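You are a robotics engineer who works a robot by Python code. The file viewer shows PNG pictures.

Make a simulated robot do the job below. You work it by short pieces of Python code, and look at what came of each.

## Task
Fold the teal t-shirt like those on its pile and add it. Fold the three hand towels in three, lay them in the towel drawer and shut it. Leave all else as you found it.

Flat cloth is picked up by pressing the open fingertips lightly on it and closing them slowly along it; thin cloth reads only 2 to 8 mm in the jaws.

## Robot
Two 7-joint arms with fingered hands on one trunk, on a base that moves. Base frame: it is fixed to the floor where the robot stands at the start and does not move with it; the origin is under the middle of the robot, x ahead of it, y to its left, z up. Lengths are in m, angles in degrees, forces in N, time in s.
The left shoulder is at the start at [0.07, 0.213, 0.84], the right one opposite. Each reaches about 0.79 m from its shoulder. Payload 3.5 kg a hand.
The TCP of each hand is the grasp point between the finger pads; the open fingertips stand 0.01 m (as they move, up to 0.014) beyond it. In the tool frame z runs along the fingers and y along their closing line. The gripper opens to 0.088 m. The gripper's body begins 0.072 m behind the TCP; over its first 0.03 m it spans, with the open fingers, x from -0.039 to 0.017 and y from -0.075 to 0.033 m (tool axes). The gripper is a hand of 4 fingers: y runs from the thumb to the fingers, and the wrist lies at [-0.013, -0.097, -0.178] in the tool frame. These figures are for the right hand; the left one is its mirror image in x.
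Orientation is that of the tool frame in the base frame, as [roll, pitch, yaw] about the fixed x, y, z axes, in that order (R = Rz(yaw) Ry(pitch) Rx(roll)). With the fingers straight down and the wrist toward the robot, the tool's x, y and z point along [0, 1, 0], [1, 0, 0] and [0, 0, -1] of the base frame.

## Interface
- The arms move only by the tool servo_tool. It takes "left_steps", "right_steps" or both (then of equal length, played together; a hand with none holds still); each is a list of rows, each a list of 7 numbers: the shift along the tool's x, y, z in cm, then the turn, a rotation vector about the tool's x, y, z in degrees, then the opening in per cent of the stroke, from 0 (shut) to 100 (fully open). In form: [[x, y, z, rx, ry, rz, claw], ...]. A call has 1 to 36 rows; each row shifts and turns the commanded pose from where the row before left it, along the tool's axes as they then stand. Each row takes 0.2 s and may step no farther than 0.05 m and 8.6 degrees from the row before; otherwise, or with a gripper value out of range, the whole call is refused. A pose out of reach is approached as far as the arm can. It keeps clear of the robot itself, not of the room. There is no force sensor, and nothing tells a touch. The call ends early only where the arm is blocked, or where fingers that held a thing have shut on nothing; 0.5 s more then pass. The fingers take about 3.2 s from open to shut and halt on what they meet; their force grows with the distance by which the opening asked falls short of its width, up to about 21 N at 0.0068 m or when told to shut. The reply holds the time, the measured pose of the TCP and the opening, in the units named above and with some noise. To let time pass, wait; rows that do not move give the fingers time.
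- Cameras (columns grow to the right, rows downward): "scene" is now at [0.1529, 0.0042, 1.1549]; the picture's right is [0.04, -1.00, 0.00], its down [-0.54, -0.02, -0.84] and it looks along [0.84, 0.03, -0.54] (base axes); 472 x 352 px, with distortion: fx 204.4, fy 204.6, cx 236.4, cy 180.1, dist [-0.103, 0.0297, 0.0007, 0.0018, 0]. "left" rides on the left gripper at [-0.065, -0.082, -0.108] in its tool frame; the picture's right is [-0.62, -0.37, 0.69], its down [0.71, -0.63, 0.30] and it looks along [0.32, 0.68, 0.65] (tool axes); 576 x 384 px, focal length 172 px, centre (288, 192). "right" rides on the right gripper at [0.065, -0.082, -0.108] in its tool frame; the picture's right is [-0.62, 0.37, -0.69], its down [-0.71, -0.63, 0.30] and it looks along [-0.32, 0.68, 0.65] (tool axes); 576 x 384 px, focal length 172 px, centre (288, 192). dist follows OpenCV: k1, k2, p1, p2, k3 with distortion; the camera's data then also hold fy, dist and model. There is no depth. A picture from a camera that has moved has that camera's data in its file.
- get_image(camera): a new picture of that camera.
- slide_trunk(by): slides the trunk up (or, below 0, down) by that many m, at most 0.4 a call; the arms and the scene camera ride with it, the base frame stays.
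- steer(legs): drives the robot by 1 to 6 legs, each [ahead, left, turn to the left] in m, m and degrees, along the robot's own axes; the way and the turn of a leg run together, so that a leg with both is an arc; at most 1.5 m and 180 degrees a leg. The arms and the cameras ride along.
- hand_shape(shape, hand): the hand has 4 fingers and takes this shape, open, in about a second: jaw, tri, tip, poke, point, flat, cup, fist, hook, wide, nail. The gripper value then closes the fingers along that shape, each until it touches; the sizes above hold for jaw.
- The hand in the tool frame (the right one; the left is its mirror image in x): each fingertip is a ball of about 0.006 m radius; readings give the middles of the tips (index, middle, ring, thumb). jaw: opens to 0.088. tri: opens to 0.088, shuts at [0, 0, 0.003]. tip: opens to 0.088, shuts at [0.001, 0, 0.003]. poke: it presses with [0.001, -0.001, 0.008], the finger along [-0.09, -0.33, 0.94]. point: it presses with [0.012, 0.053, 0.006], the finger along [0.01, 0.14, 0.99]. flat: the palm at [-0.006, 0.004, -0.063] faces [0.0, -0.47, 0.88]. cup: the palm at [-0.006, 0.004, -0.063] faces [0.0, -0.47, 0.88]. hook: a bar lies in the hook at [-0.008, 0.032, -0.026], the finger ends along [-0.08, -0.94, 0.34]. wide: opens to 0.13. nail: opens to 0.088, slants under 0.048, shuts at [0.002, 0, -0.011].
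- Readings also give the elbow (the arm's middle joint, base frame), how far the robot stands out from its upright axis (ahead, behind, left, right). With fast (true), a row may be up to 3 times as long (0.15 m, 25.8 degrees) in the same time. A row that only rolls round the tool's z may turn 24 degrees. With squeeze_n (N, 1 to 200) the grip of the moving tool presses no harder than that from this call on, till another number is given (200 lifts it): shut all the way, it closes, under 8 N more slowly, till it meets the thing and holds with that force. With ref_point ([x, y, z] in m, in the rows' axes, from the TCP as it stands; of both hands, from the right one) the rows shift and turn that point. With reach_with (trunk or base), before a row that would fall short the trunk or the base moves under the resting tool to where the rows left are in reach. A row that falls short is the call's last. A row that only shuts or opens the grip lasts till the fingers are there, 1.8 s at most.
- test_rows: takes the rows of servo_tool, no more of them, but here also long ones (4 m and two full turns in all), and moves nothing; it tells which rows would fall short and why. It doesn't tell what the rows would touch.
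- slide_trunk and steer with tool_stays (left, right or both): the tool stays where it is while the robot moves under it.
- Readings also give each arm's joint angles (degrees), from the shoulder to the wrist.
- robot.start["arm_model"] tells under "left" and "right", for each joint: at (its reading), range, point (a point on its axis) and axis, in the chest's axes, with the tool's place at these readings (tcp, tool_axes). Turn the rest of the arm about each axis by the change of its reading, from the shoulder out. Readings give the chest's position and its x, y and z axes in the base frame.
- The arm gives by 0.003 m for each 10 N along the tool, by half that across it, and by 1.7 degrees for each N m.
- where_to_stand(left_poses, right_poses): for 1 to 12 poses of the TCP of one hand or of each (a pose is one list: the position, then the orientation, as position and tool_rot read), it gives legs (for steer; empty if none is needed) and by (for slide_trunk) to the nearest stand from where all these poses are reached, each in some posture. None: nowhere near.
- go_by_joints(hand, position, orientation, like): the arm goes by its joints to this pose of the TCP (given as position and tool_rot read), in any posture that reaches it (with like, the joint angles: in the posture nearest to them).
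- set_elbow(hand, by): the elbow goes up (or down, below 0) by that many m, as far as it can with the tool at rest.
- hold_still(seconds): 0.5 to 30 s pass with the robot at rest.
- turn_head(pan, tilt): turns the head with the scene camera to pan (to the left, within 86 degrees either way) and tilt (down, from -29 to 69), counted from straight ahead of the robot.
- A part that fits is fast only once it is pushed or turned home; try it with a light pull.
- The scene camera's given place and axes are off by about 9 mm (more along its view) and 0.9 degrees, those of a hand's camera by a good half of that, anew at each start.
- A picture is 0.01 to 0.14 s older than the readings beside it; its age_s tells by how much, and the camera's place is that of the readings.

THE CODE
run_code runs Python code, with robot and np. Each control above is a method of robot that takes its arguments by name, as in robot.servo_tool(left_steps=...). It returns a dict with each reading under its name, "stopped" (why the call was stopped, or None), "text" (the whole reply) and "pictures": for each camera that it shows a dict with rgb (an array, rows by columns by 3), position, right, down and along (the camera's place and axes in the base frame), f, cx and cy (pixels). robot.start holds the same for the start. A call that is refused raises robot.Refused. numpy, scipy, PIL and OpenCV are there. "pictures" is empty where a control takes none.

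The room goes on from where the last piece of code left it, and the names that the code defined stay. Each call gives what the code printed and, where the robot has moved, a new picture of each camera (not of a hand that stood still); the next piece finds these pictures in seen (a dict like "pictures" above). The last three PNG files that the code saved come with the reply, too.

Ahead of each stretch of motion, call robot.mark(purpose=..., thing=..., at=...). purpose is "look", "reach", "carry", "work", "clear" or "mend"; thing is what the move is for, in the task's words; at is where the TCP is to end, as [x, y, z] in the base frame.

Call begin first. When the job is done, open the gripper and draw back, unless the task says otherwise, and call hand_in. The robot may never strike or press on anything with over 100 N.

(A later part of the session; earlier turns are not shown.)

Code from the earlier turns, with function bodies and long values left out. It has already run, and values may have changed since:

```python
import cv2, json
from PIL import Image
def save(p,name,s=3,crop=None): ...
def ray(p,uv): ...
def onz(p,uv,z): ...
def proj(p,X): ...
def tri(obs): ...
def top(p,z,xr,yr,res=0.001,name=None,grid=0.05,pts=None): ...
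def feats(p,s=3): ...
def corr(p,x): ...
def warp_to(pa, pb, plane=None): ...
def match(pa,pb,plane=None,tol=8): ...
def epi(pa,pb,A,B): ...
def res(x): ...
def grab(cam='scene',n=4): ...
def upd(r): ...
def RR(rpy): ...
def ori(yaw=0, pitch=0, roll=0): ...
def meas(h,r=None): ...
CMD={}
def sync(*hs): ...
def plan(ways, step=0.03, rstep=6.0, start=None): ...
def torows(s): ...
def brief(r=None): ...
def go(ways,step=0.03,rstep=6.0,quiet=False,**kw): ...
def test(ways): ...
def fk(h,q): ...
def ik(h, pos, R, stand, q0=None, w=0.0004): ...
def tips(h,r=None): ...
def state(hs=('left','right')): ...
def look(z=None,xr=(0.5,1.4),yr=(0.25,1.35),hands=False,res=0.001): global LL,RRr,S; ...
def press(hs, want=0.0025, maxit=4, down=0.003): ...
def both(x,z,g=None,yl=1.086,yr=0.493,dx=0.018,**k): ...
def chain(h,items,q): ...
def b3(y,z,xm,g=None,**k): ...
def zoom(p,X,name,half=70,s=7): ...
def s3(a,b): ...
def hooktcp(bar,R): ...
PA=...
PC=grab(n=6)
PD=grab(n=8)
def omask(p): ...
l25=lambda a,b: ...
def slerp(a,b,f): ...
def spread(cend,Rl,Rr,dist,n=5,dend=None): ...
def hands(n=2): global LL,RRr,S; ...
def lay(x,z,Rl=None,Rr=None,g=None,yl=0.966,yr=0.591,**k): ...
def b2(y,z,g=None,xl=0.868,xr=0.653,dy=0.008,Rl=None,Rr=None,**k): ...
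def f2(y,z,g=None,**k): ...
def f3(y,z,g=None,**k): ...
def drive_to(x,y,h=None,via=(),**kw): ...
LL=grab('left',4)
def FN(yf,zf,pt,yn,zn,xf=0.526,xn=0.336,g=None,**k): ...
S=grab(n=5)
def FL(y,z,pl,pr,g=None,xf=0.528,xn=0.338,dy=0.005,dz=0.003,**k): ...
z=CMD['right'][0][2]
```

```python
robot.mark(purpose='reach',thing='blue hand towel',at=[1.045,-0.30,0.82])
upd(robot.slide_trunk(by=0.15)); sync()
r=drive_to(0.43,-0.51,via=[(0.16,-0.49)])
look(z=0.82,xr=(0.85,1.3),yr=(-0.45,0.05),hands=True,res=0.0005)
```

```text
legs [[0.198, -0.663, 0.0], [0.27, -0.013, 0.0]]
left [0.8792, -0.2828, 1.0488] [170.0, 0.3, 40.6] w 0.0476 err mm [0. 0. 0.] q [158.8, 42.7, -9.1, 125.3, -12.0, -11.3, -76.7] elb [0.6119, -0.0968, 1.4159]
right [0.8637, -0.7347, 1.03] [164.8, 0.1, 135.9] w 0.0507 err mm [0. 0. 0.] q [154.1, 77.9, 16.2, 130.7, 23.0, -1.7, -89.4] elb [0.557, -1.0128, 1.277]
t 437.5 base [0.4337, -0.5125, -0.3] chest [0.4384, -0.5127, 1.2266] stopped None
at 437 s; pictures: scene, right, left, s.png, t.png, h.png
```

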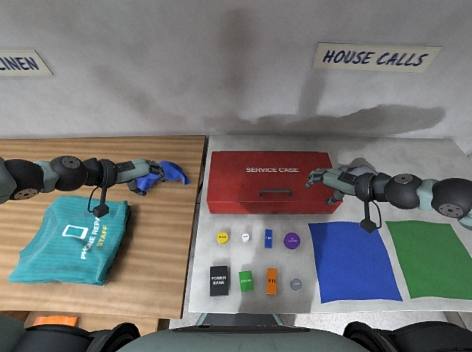

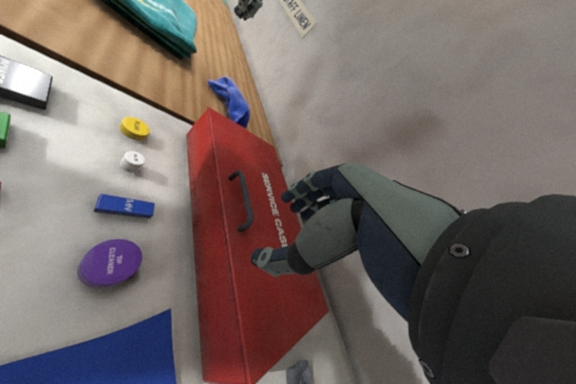

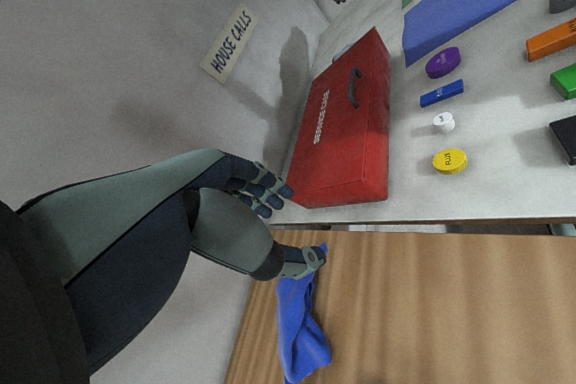

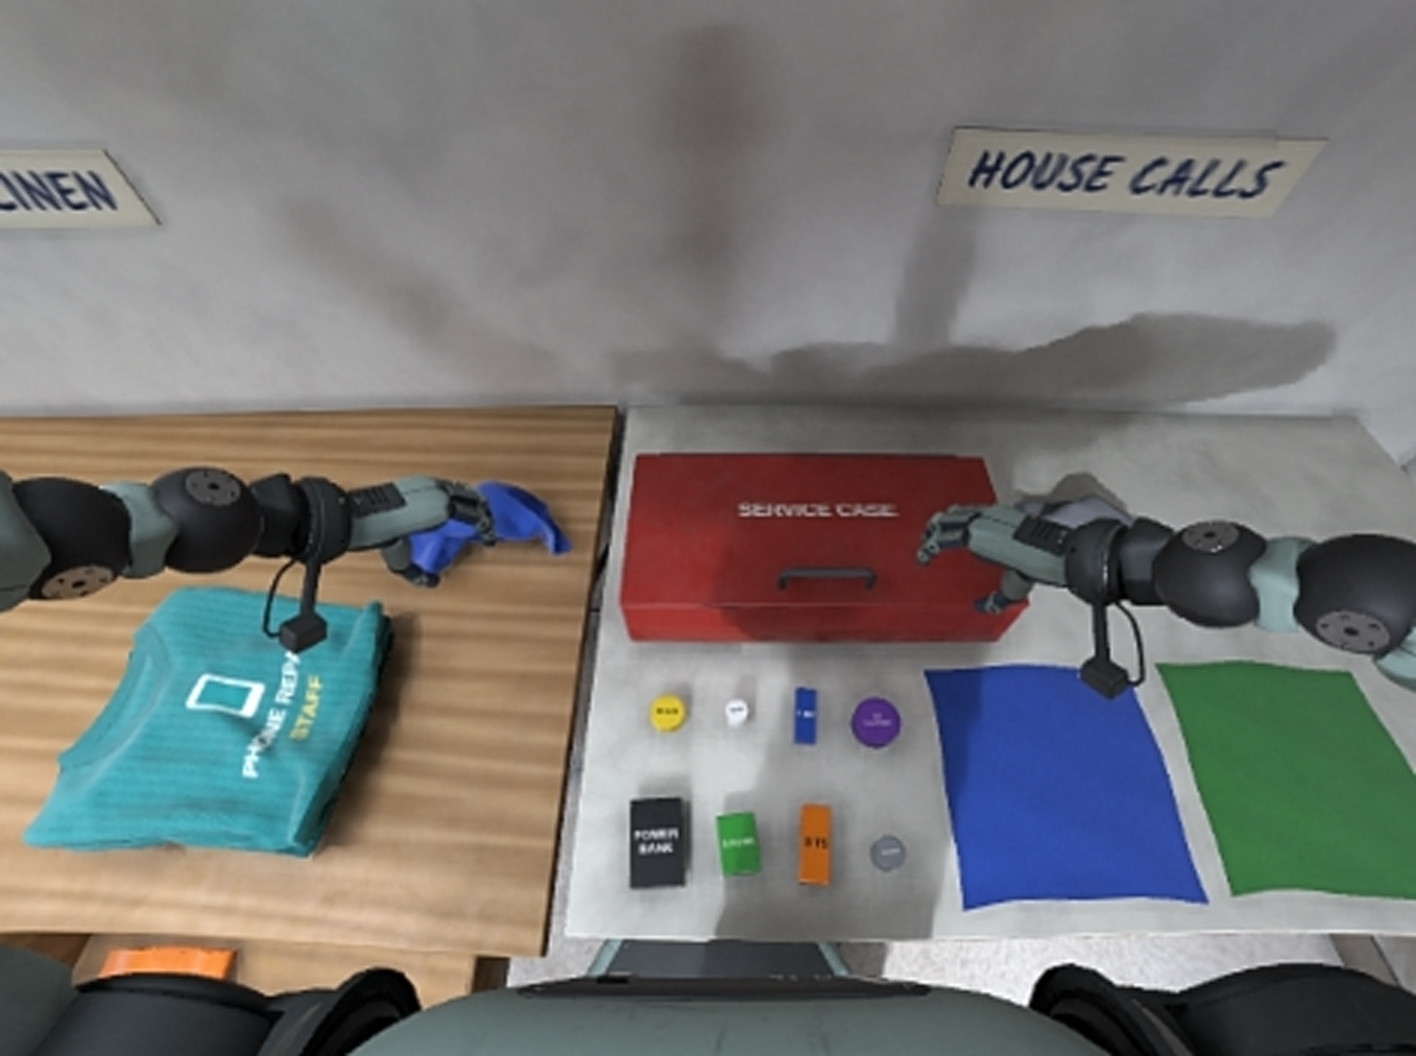

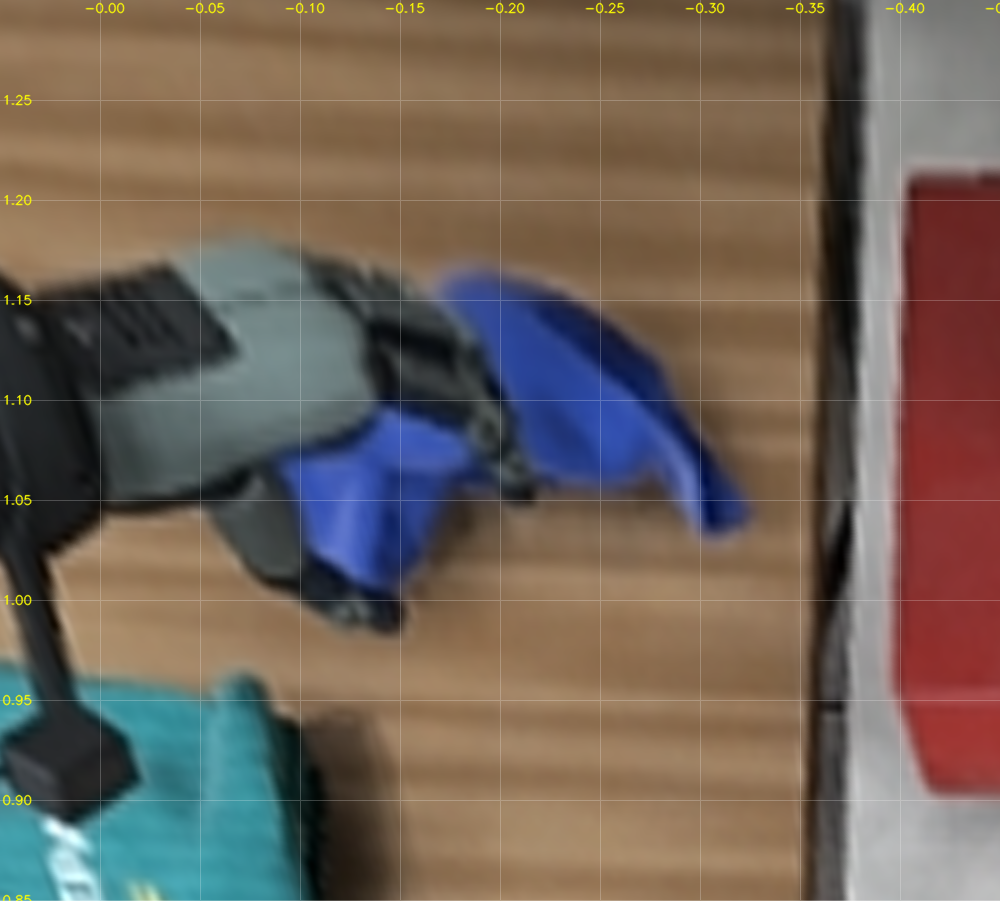

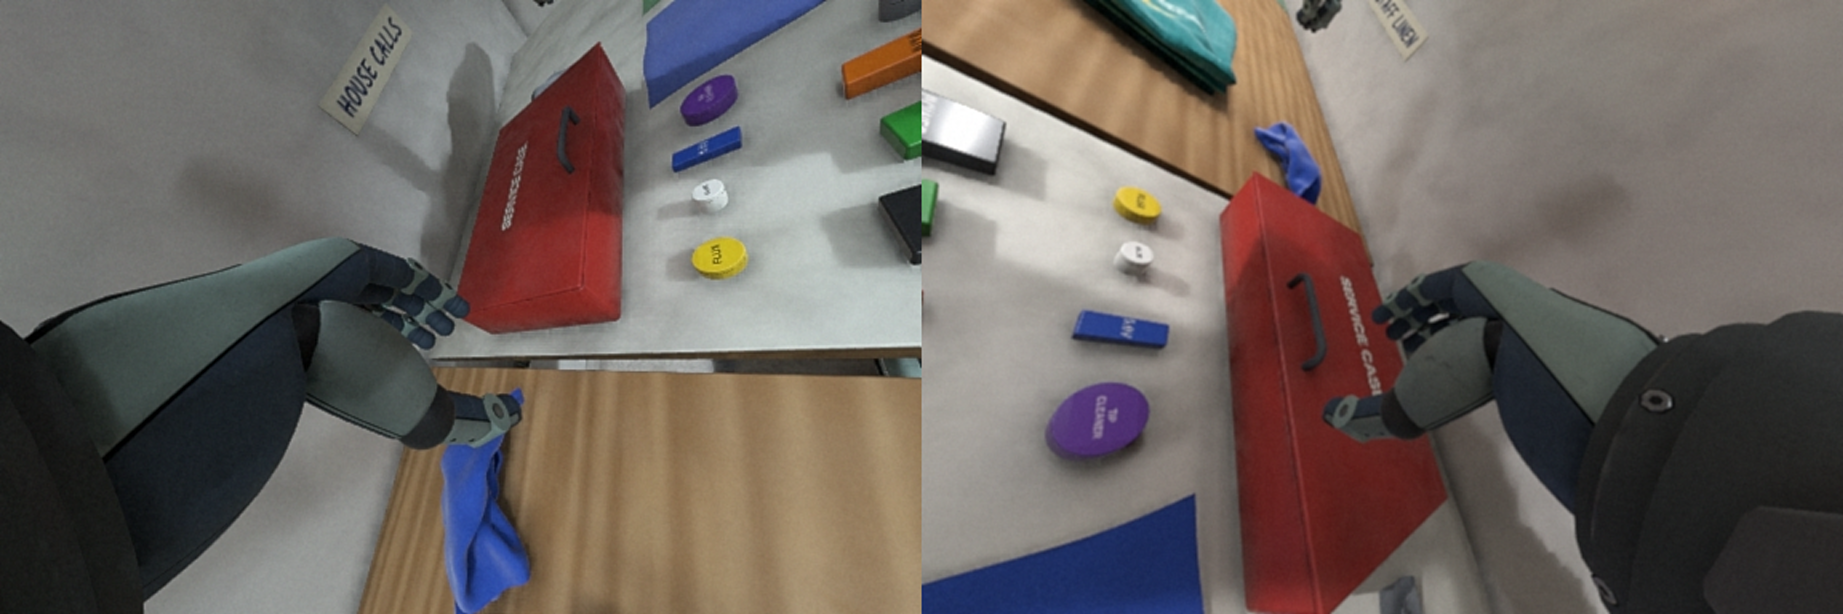

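```python
Rb=ori(-55,18,0)
W=[dict(left=([1.045,-0.295,0.88],Rb,60))]
t=test(W+[dict(left=([1.055,-0.302,0.81],))])
if 'every row' in t['text']:
    go(W,quiet=True); state(('left',)); hands(4)
    m2=zoom(LL,[1.07,-0.17,0.83],'b.png',half=110,s=4)
```

```text
every row is in reach
left fingertips at the last pose, as now bent (base frame): [[1.068, -0.328, 0.817], [1.079, -0.32, 0.817], [1.092, -0.311, 0.82], [1.039, -0.277, 0.799]]
left cmd z 0.8800 err [ 0.5 -0.2  1.1] rot [ 0.   0.1 -0.1] tipz [0.8881 0.8878 0.8909 0.8688] w 0.0512
b.png origin 176 164 scale 4
at 440 s; pictures: scene, left, s.png, h.png, b.png
```

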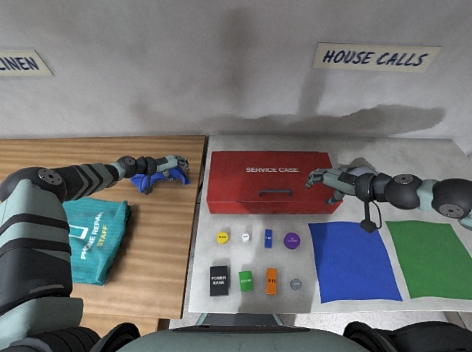

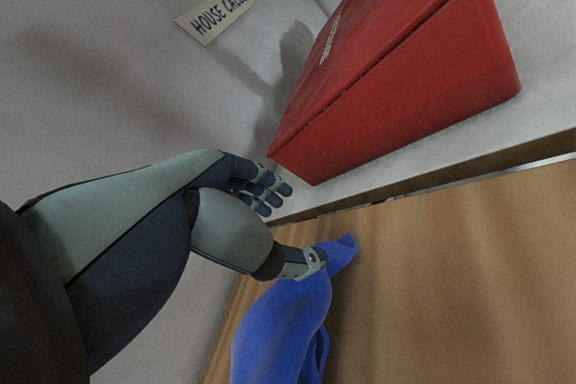

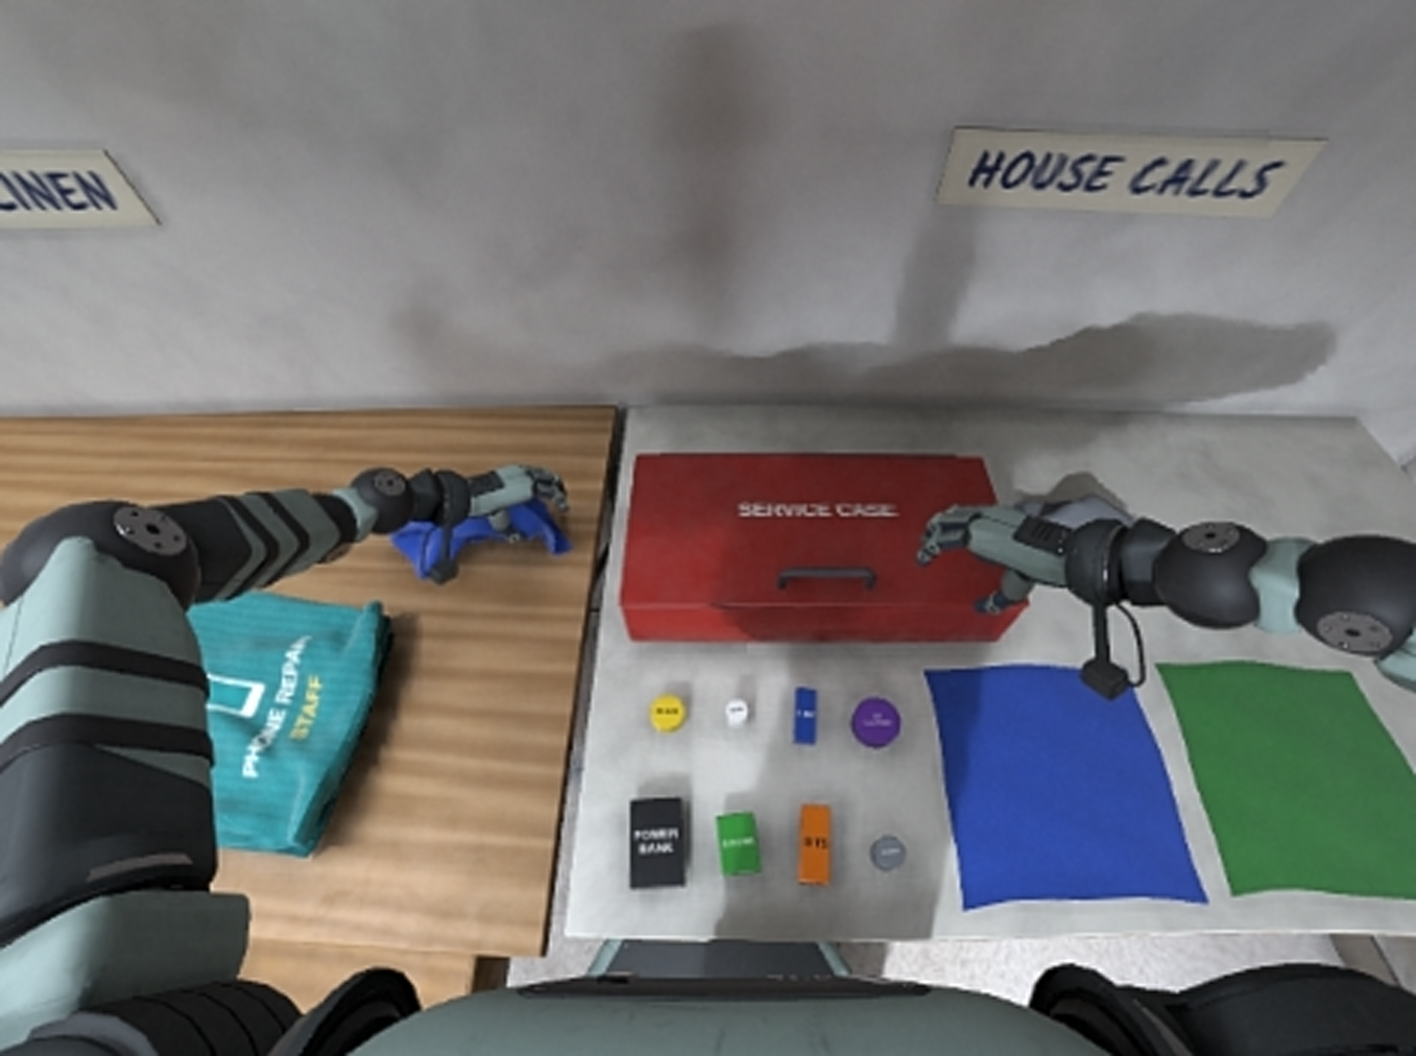

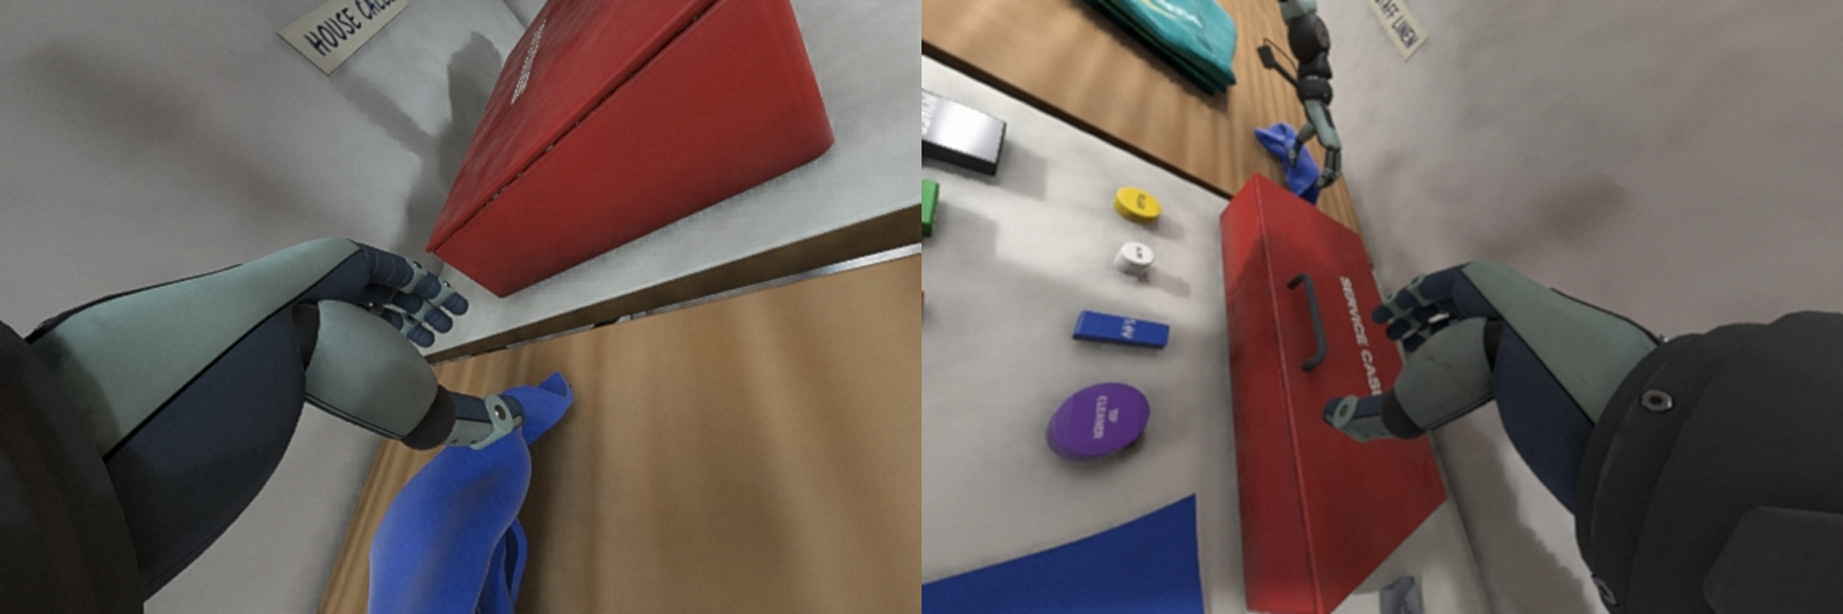

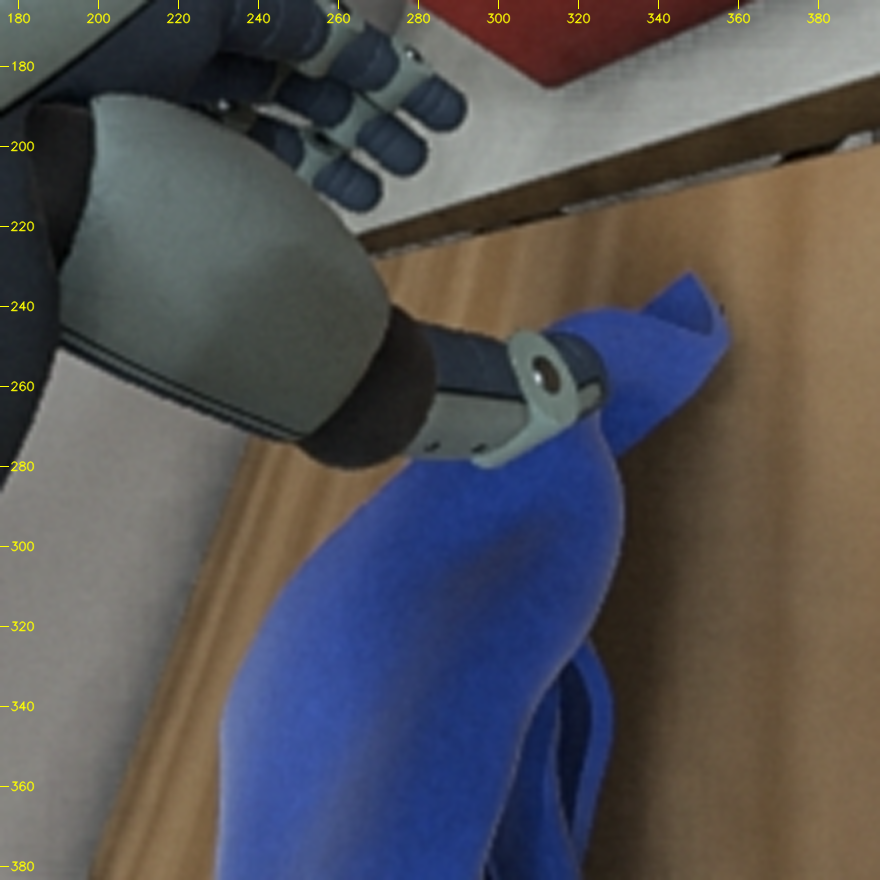

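```python
LB=grab('left',12)
im=LB['rgb'][220:384,220:380].astype(np.float32)
g=im.sum(2); hp=g/cv2.GaussianBlur(g,(0,0),6)
out=np.clip(128+(hp-1)*1200,0,255).astype(np.uint8)
a=cv2.resize(np.dstack([out]*3),None,fx=5,fy=5,interpolation=cv2.INTER_CUBIC)
b=cv2.resize(np.clip(im*1.6,0,255).astype(np.uint8),None,fx=5,fy=5,interpolation=cv2.INTER_CUBIC)
Image.fromarray(np.hstack([a,b])).save('a.png')
```

```text
at 440 s; pictures: a.png
```

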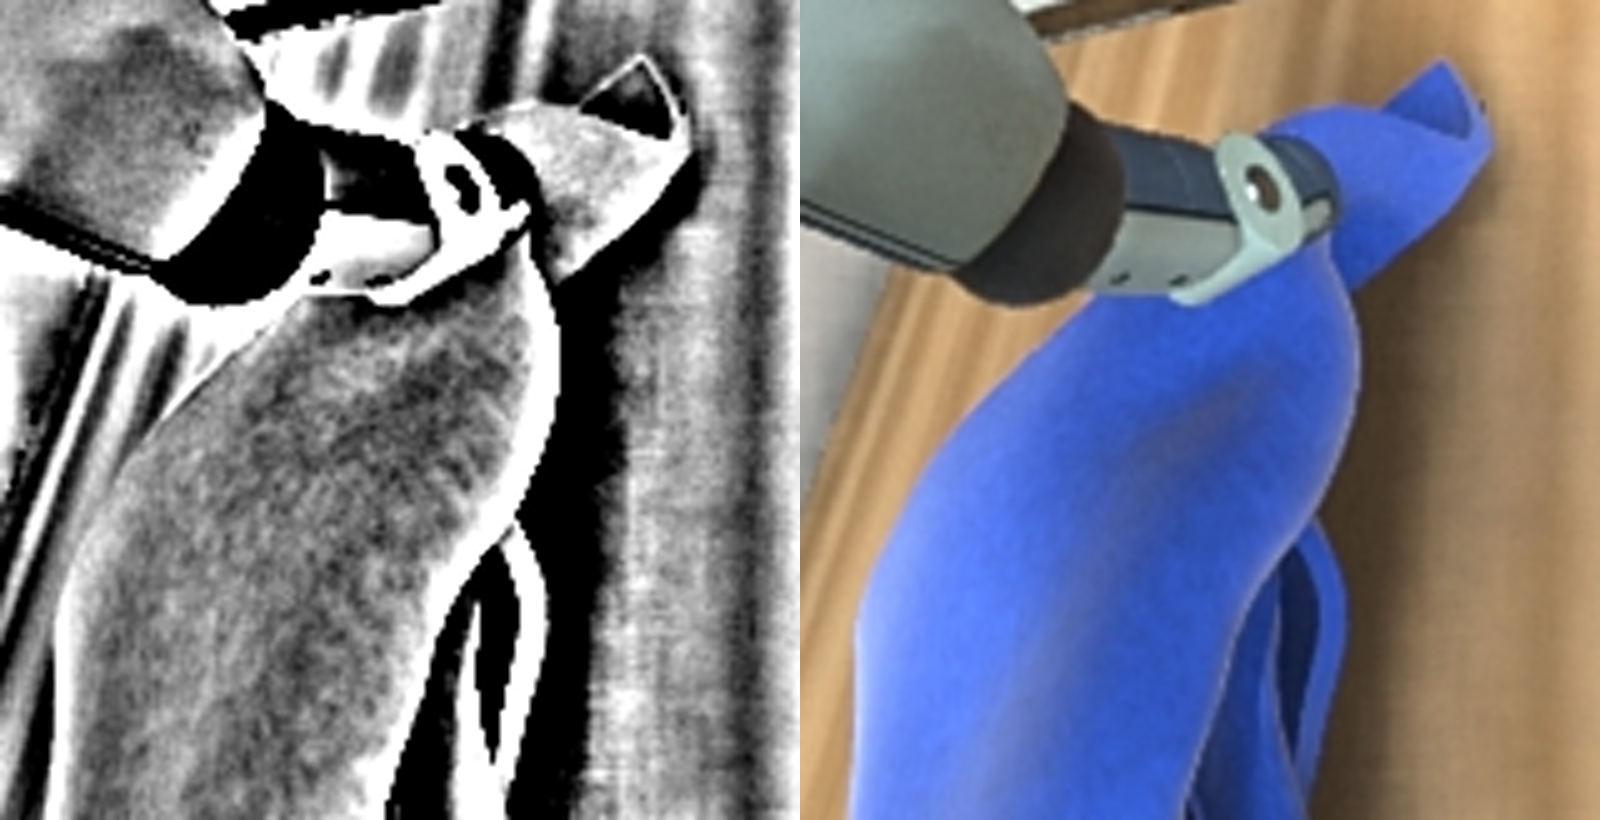

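```python
S=grab(n=6)
m3=zoom(S,[1.06,-0.29,0.82],'c.png',half=22,s=22)
m2=zoom(LB,[1.05,-0.30,0.82],'b.png',half=45,s=11)
print(tri([(S,(189.7,182.5)),(LB,(348,232))]))
print(tri([(S,(184,184.8)),(LB,(357.5,247))]))
```

```text
c.png origin 160 156 scale 22
b.png origin 291 199 scale 11
(array([ 1.05  , -0.3199,  0.8052]), [0.0011, 0.0011])
(array([ 1.0335, -0.2996,  0.812 ]), [0.002, 0.002])
at 440 s; pictures: c.png, b.png
```

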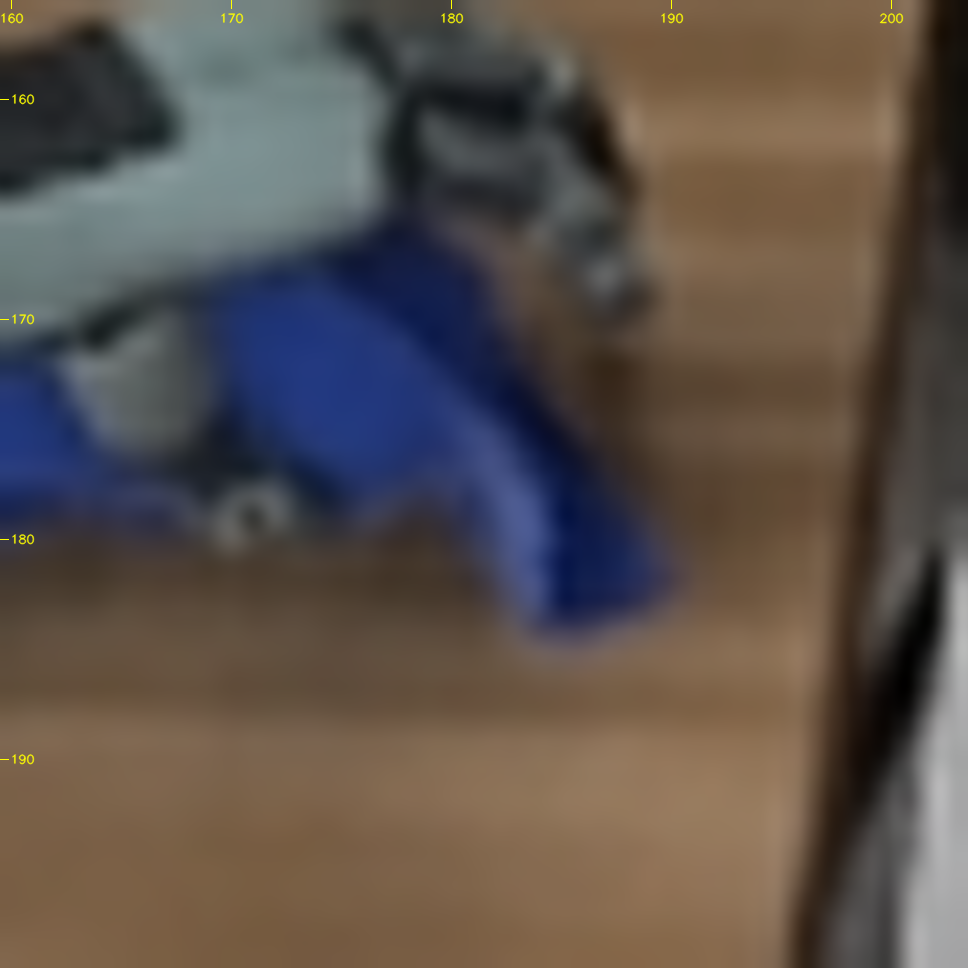

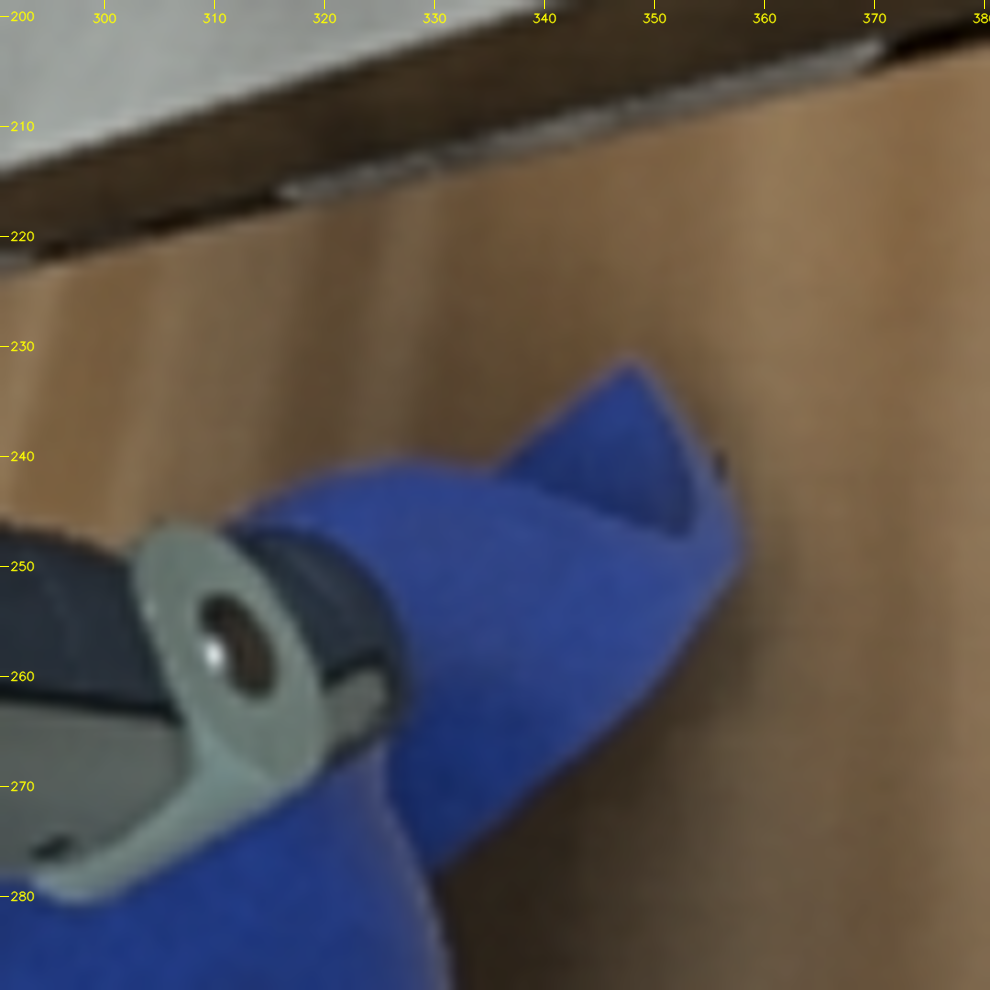

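```python
for pt in (0,5,10):
    Rb=ori(-58,pt,0)
    W=[dict(left=([1.049,-0.304,0.85],Rb,62)),dict(left=([1.049,-0.304,0.809+0.0005*pt],),step=0.01)]
    t=test(W)
    if 'every row' in t['text']: break
if 'every row' in t['text']:
    go(W,quiet=True); state(('left',)); hands(2)
```

```text
every row is in reach
left fingertips at the last pose, as now bent (base frame): [[1.062, -0.333, 0.806], [1.074, -0.325, 0.806], [1.087, -0.317, 0.809], [1.032, -0.275, 0.807]]
left cmd z 0.8090 err [ 0.4  1.  -0.3] rot [-0.1 -0.   0.1] tipz [0.8064 0.8055 0.8086 0.8061] w 0.0526
at 443 s; pictures: scene, left, s.png, h.png
```

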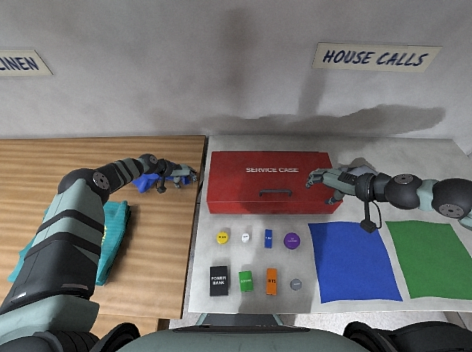

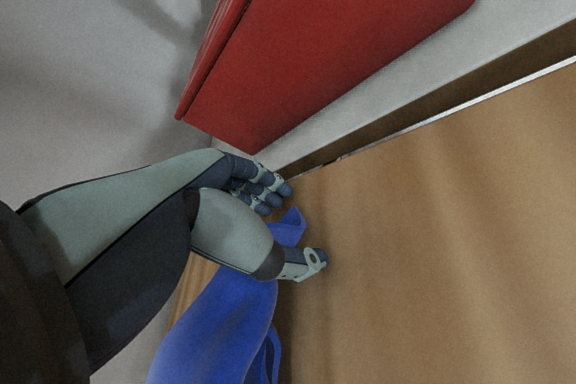

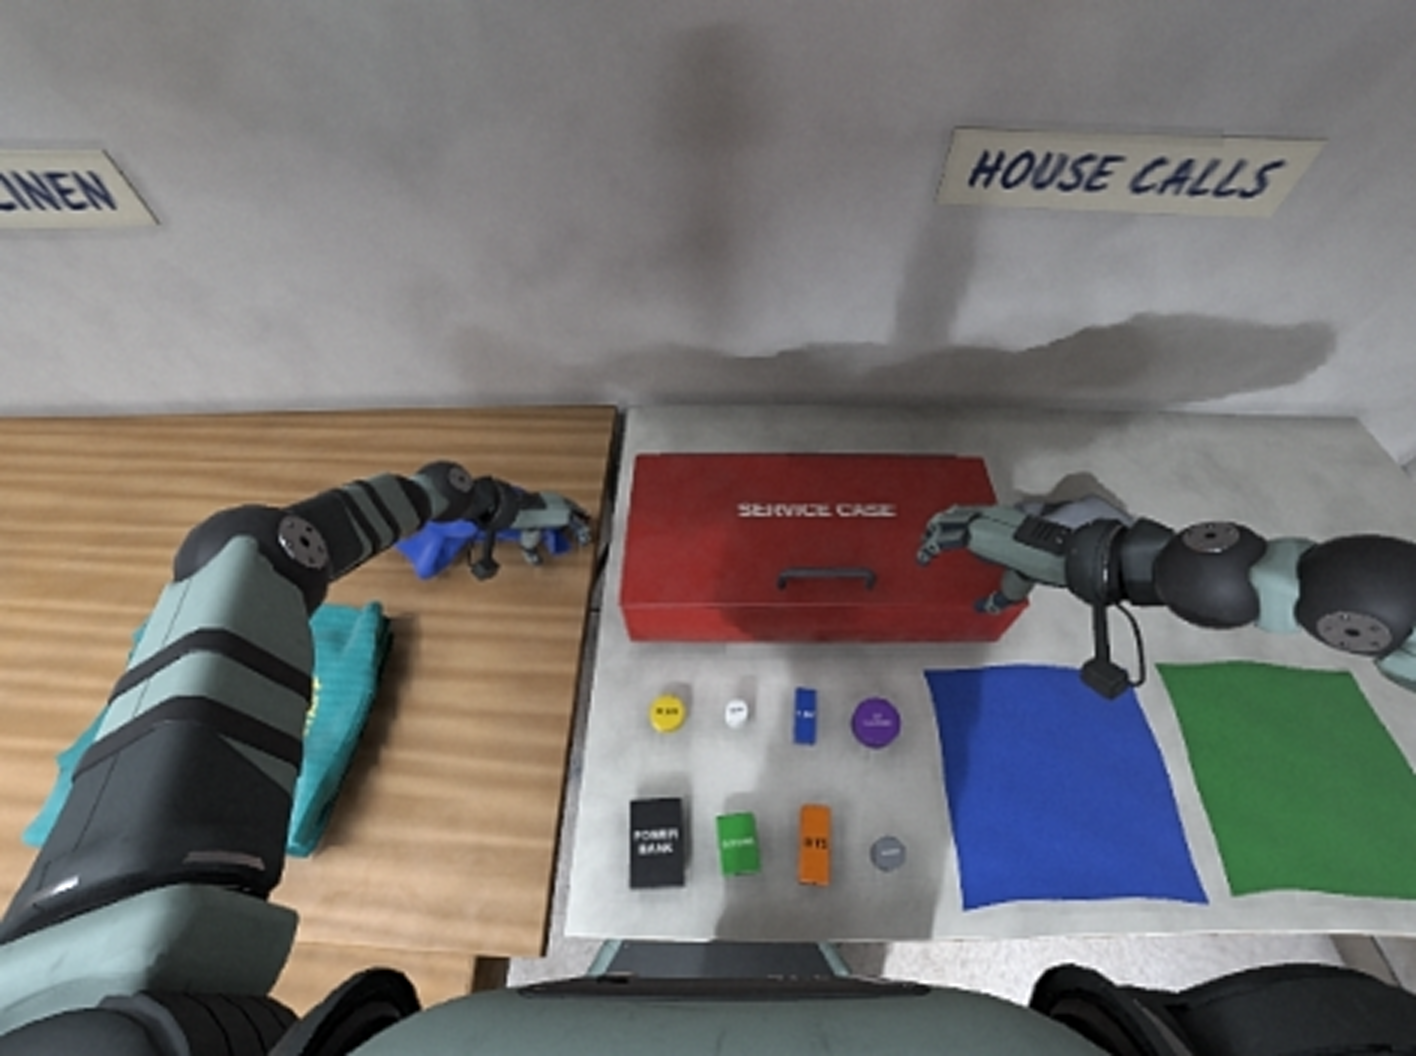

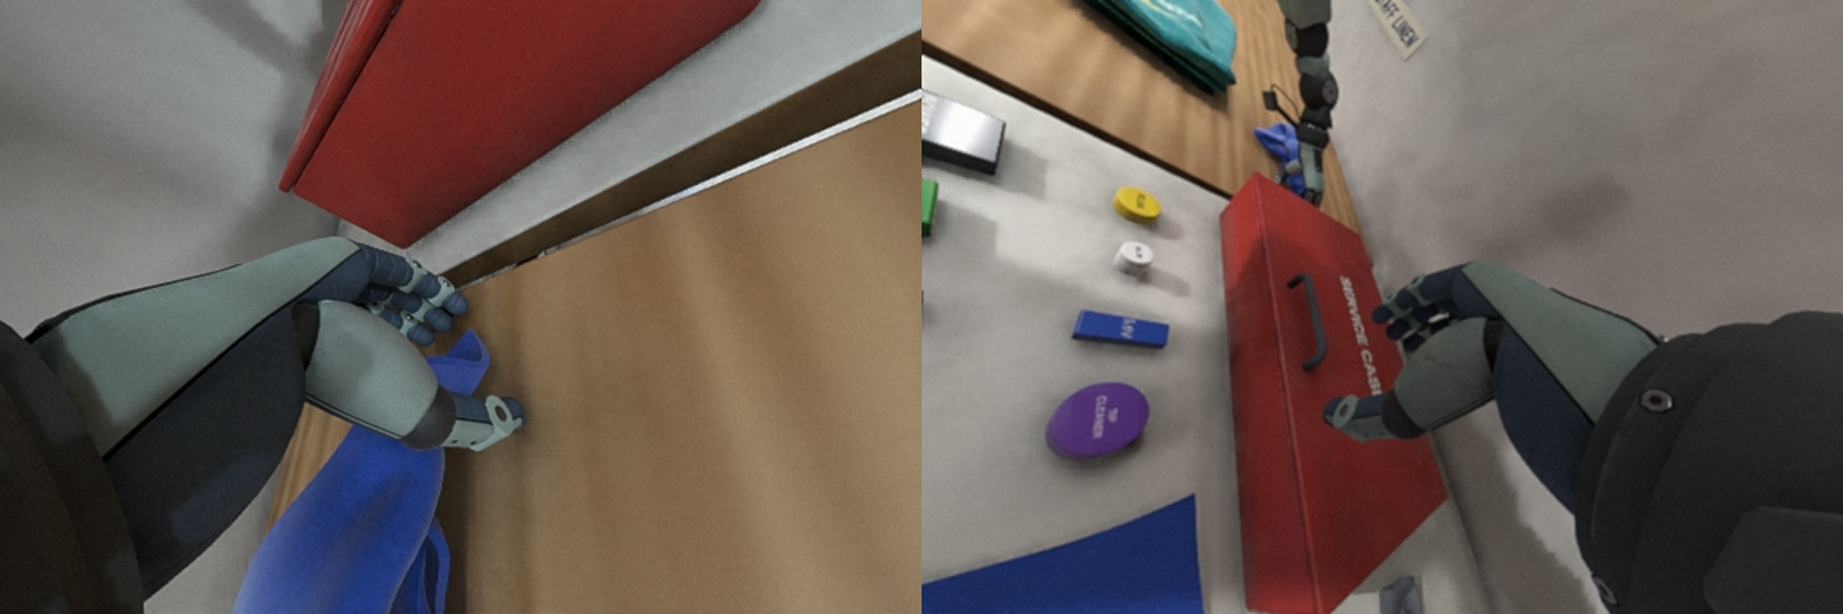

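```python
go([dict(left=([1.059,-0.298,0.8085],None,52),n=2),dict(left=(None,None,0),n=5)],quiet=True); state(('left',))
robot.mark(purpose='carry',thing='blue hand towel',at=[0.95,-0.25,1.38])
go([dict(left=([1.055,-0.285,0.86],),step=0.015),dict(left=([1.06,-0.24,0.98],ori(-50,10,0)),step=0.025)],quiet=True); state(('left',)); hands(2)
```

```text
left cmd z 0.8085 err [0.2 1.4 0.7] rot [-0.1 -0.   0.1] tipz [0.8066 0.8079 0.808  0.8107] w 0.0112
left cmd z 0.9800 err [-0.6  1.5  0.6] rot [ 0.1 -0.1 -0.2] tipz [0.979  0.9784 0.9808 0.9814] w 0.002
at 449 s; pictures: scene, left, s.png, h.png
```

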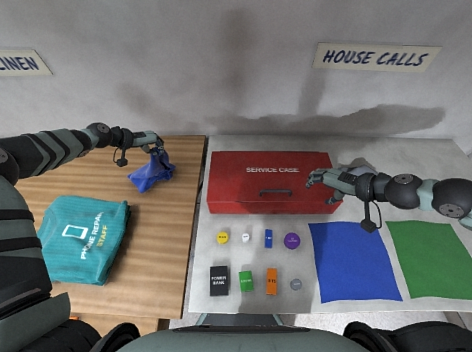

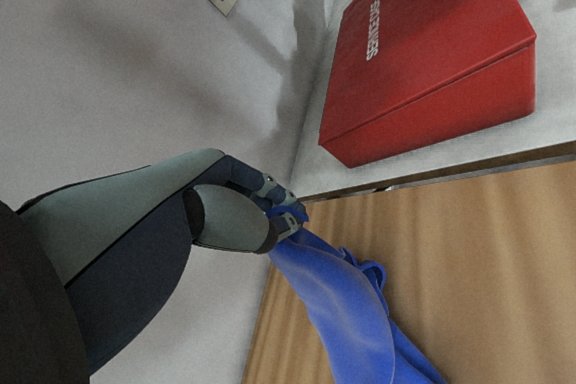

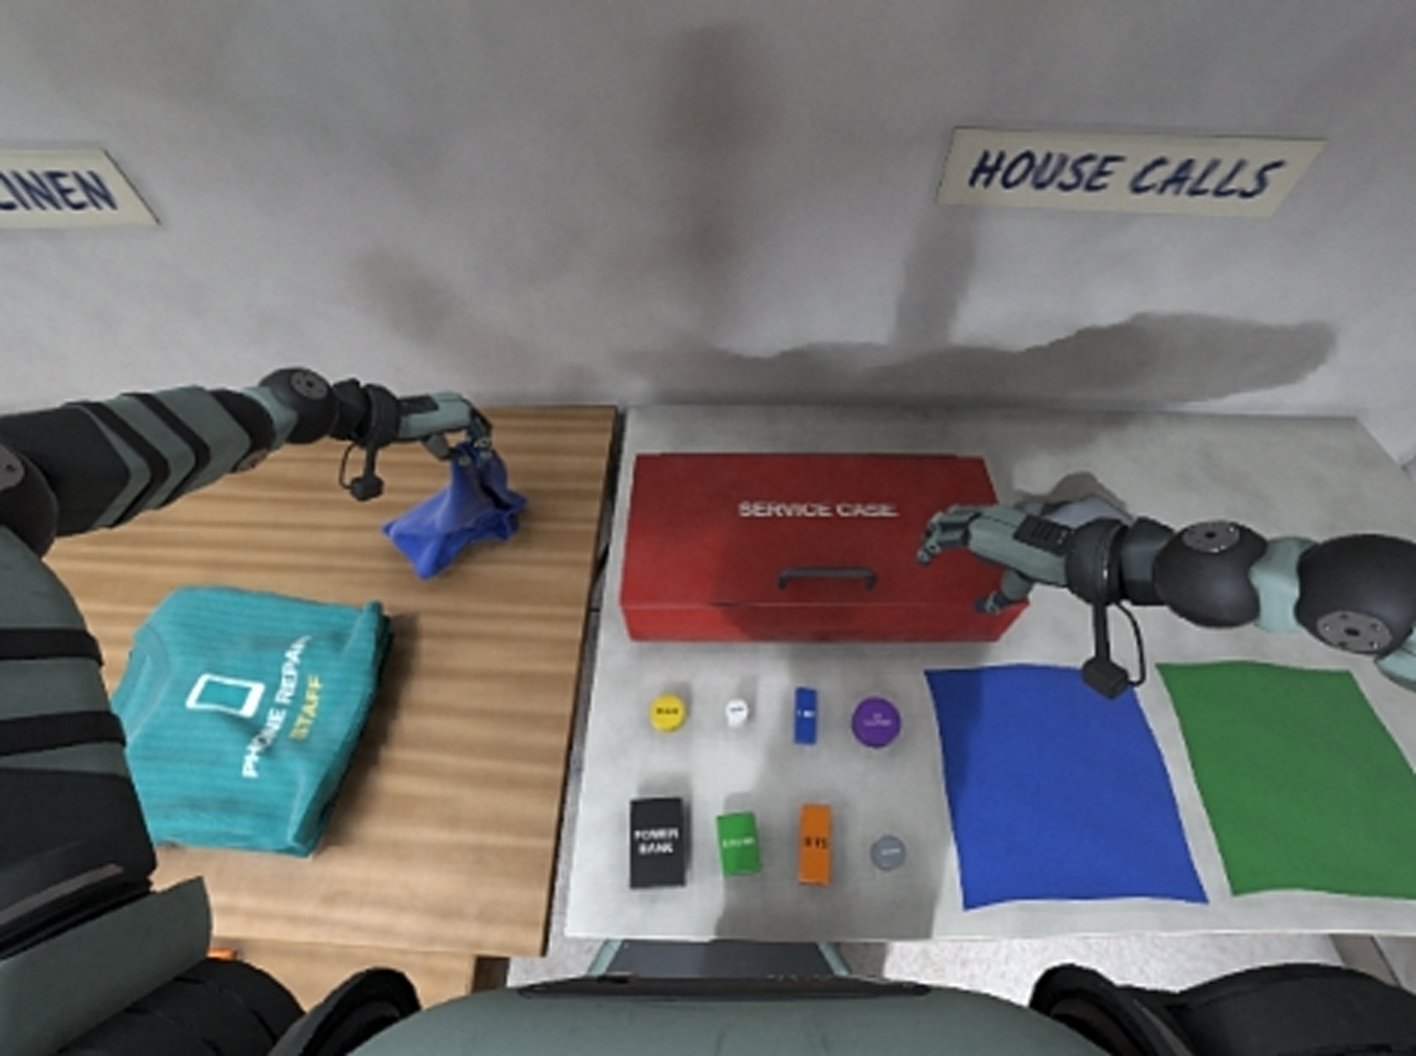

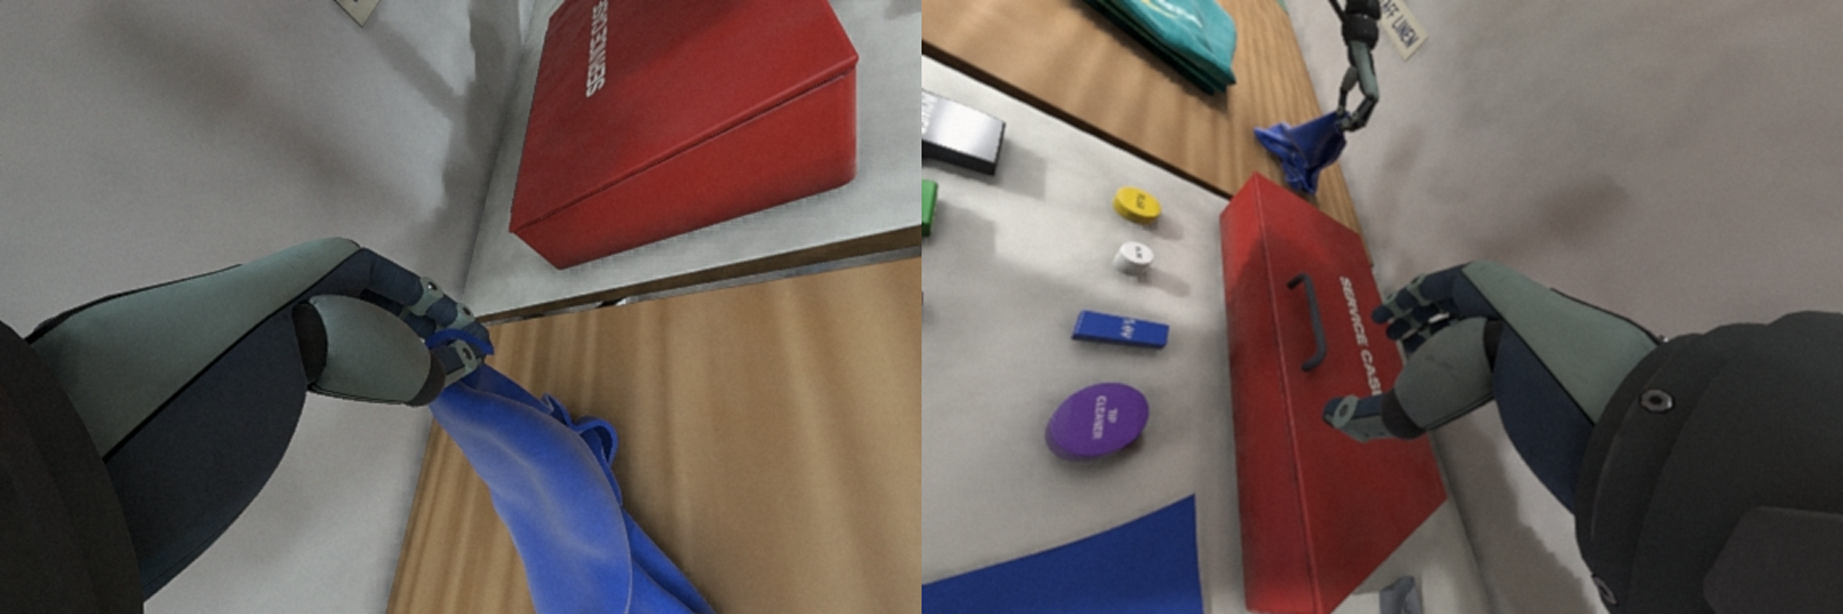

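```python
W=[dict(left=([1.07,-0.23,1.15],ori(-48,25,0))),dict(left=([1.05,-0.26,1.30],ori(-45,40,0))),dict(left=([0.95,-0.36,1.39],ori(-45,45,0)))]
t=test(W)
if 'every row' in t['text']:
    go(W,step=0.03,quiet=True); state(('left',)); hands(2)
```

```text
every row is in reach
left fingertips at the last pose, as now bent (base frame): [[0.95, -0.369, 1.392], [0.963, -0.359, 1.394], [0.966, -0.344, 1.392], [0.95, -0.358, 1.39]]
left cmd z 1.3900 err [-0.5  0.8  0.6] rot [0.1 0.  0.1] tipz [1.3929 1.3949 1.3918 1.3914] w 0.0011
at 454 s; pictures: scene, left, s.png, h.png
```

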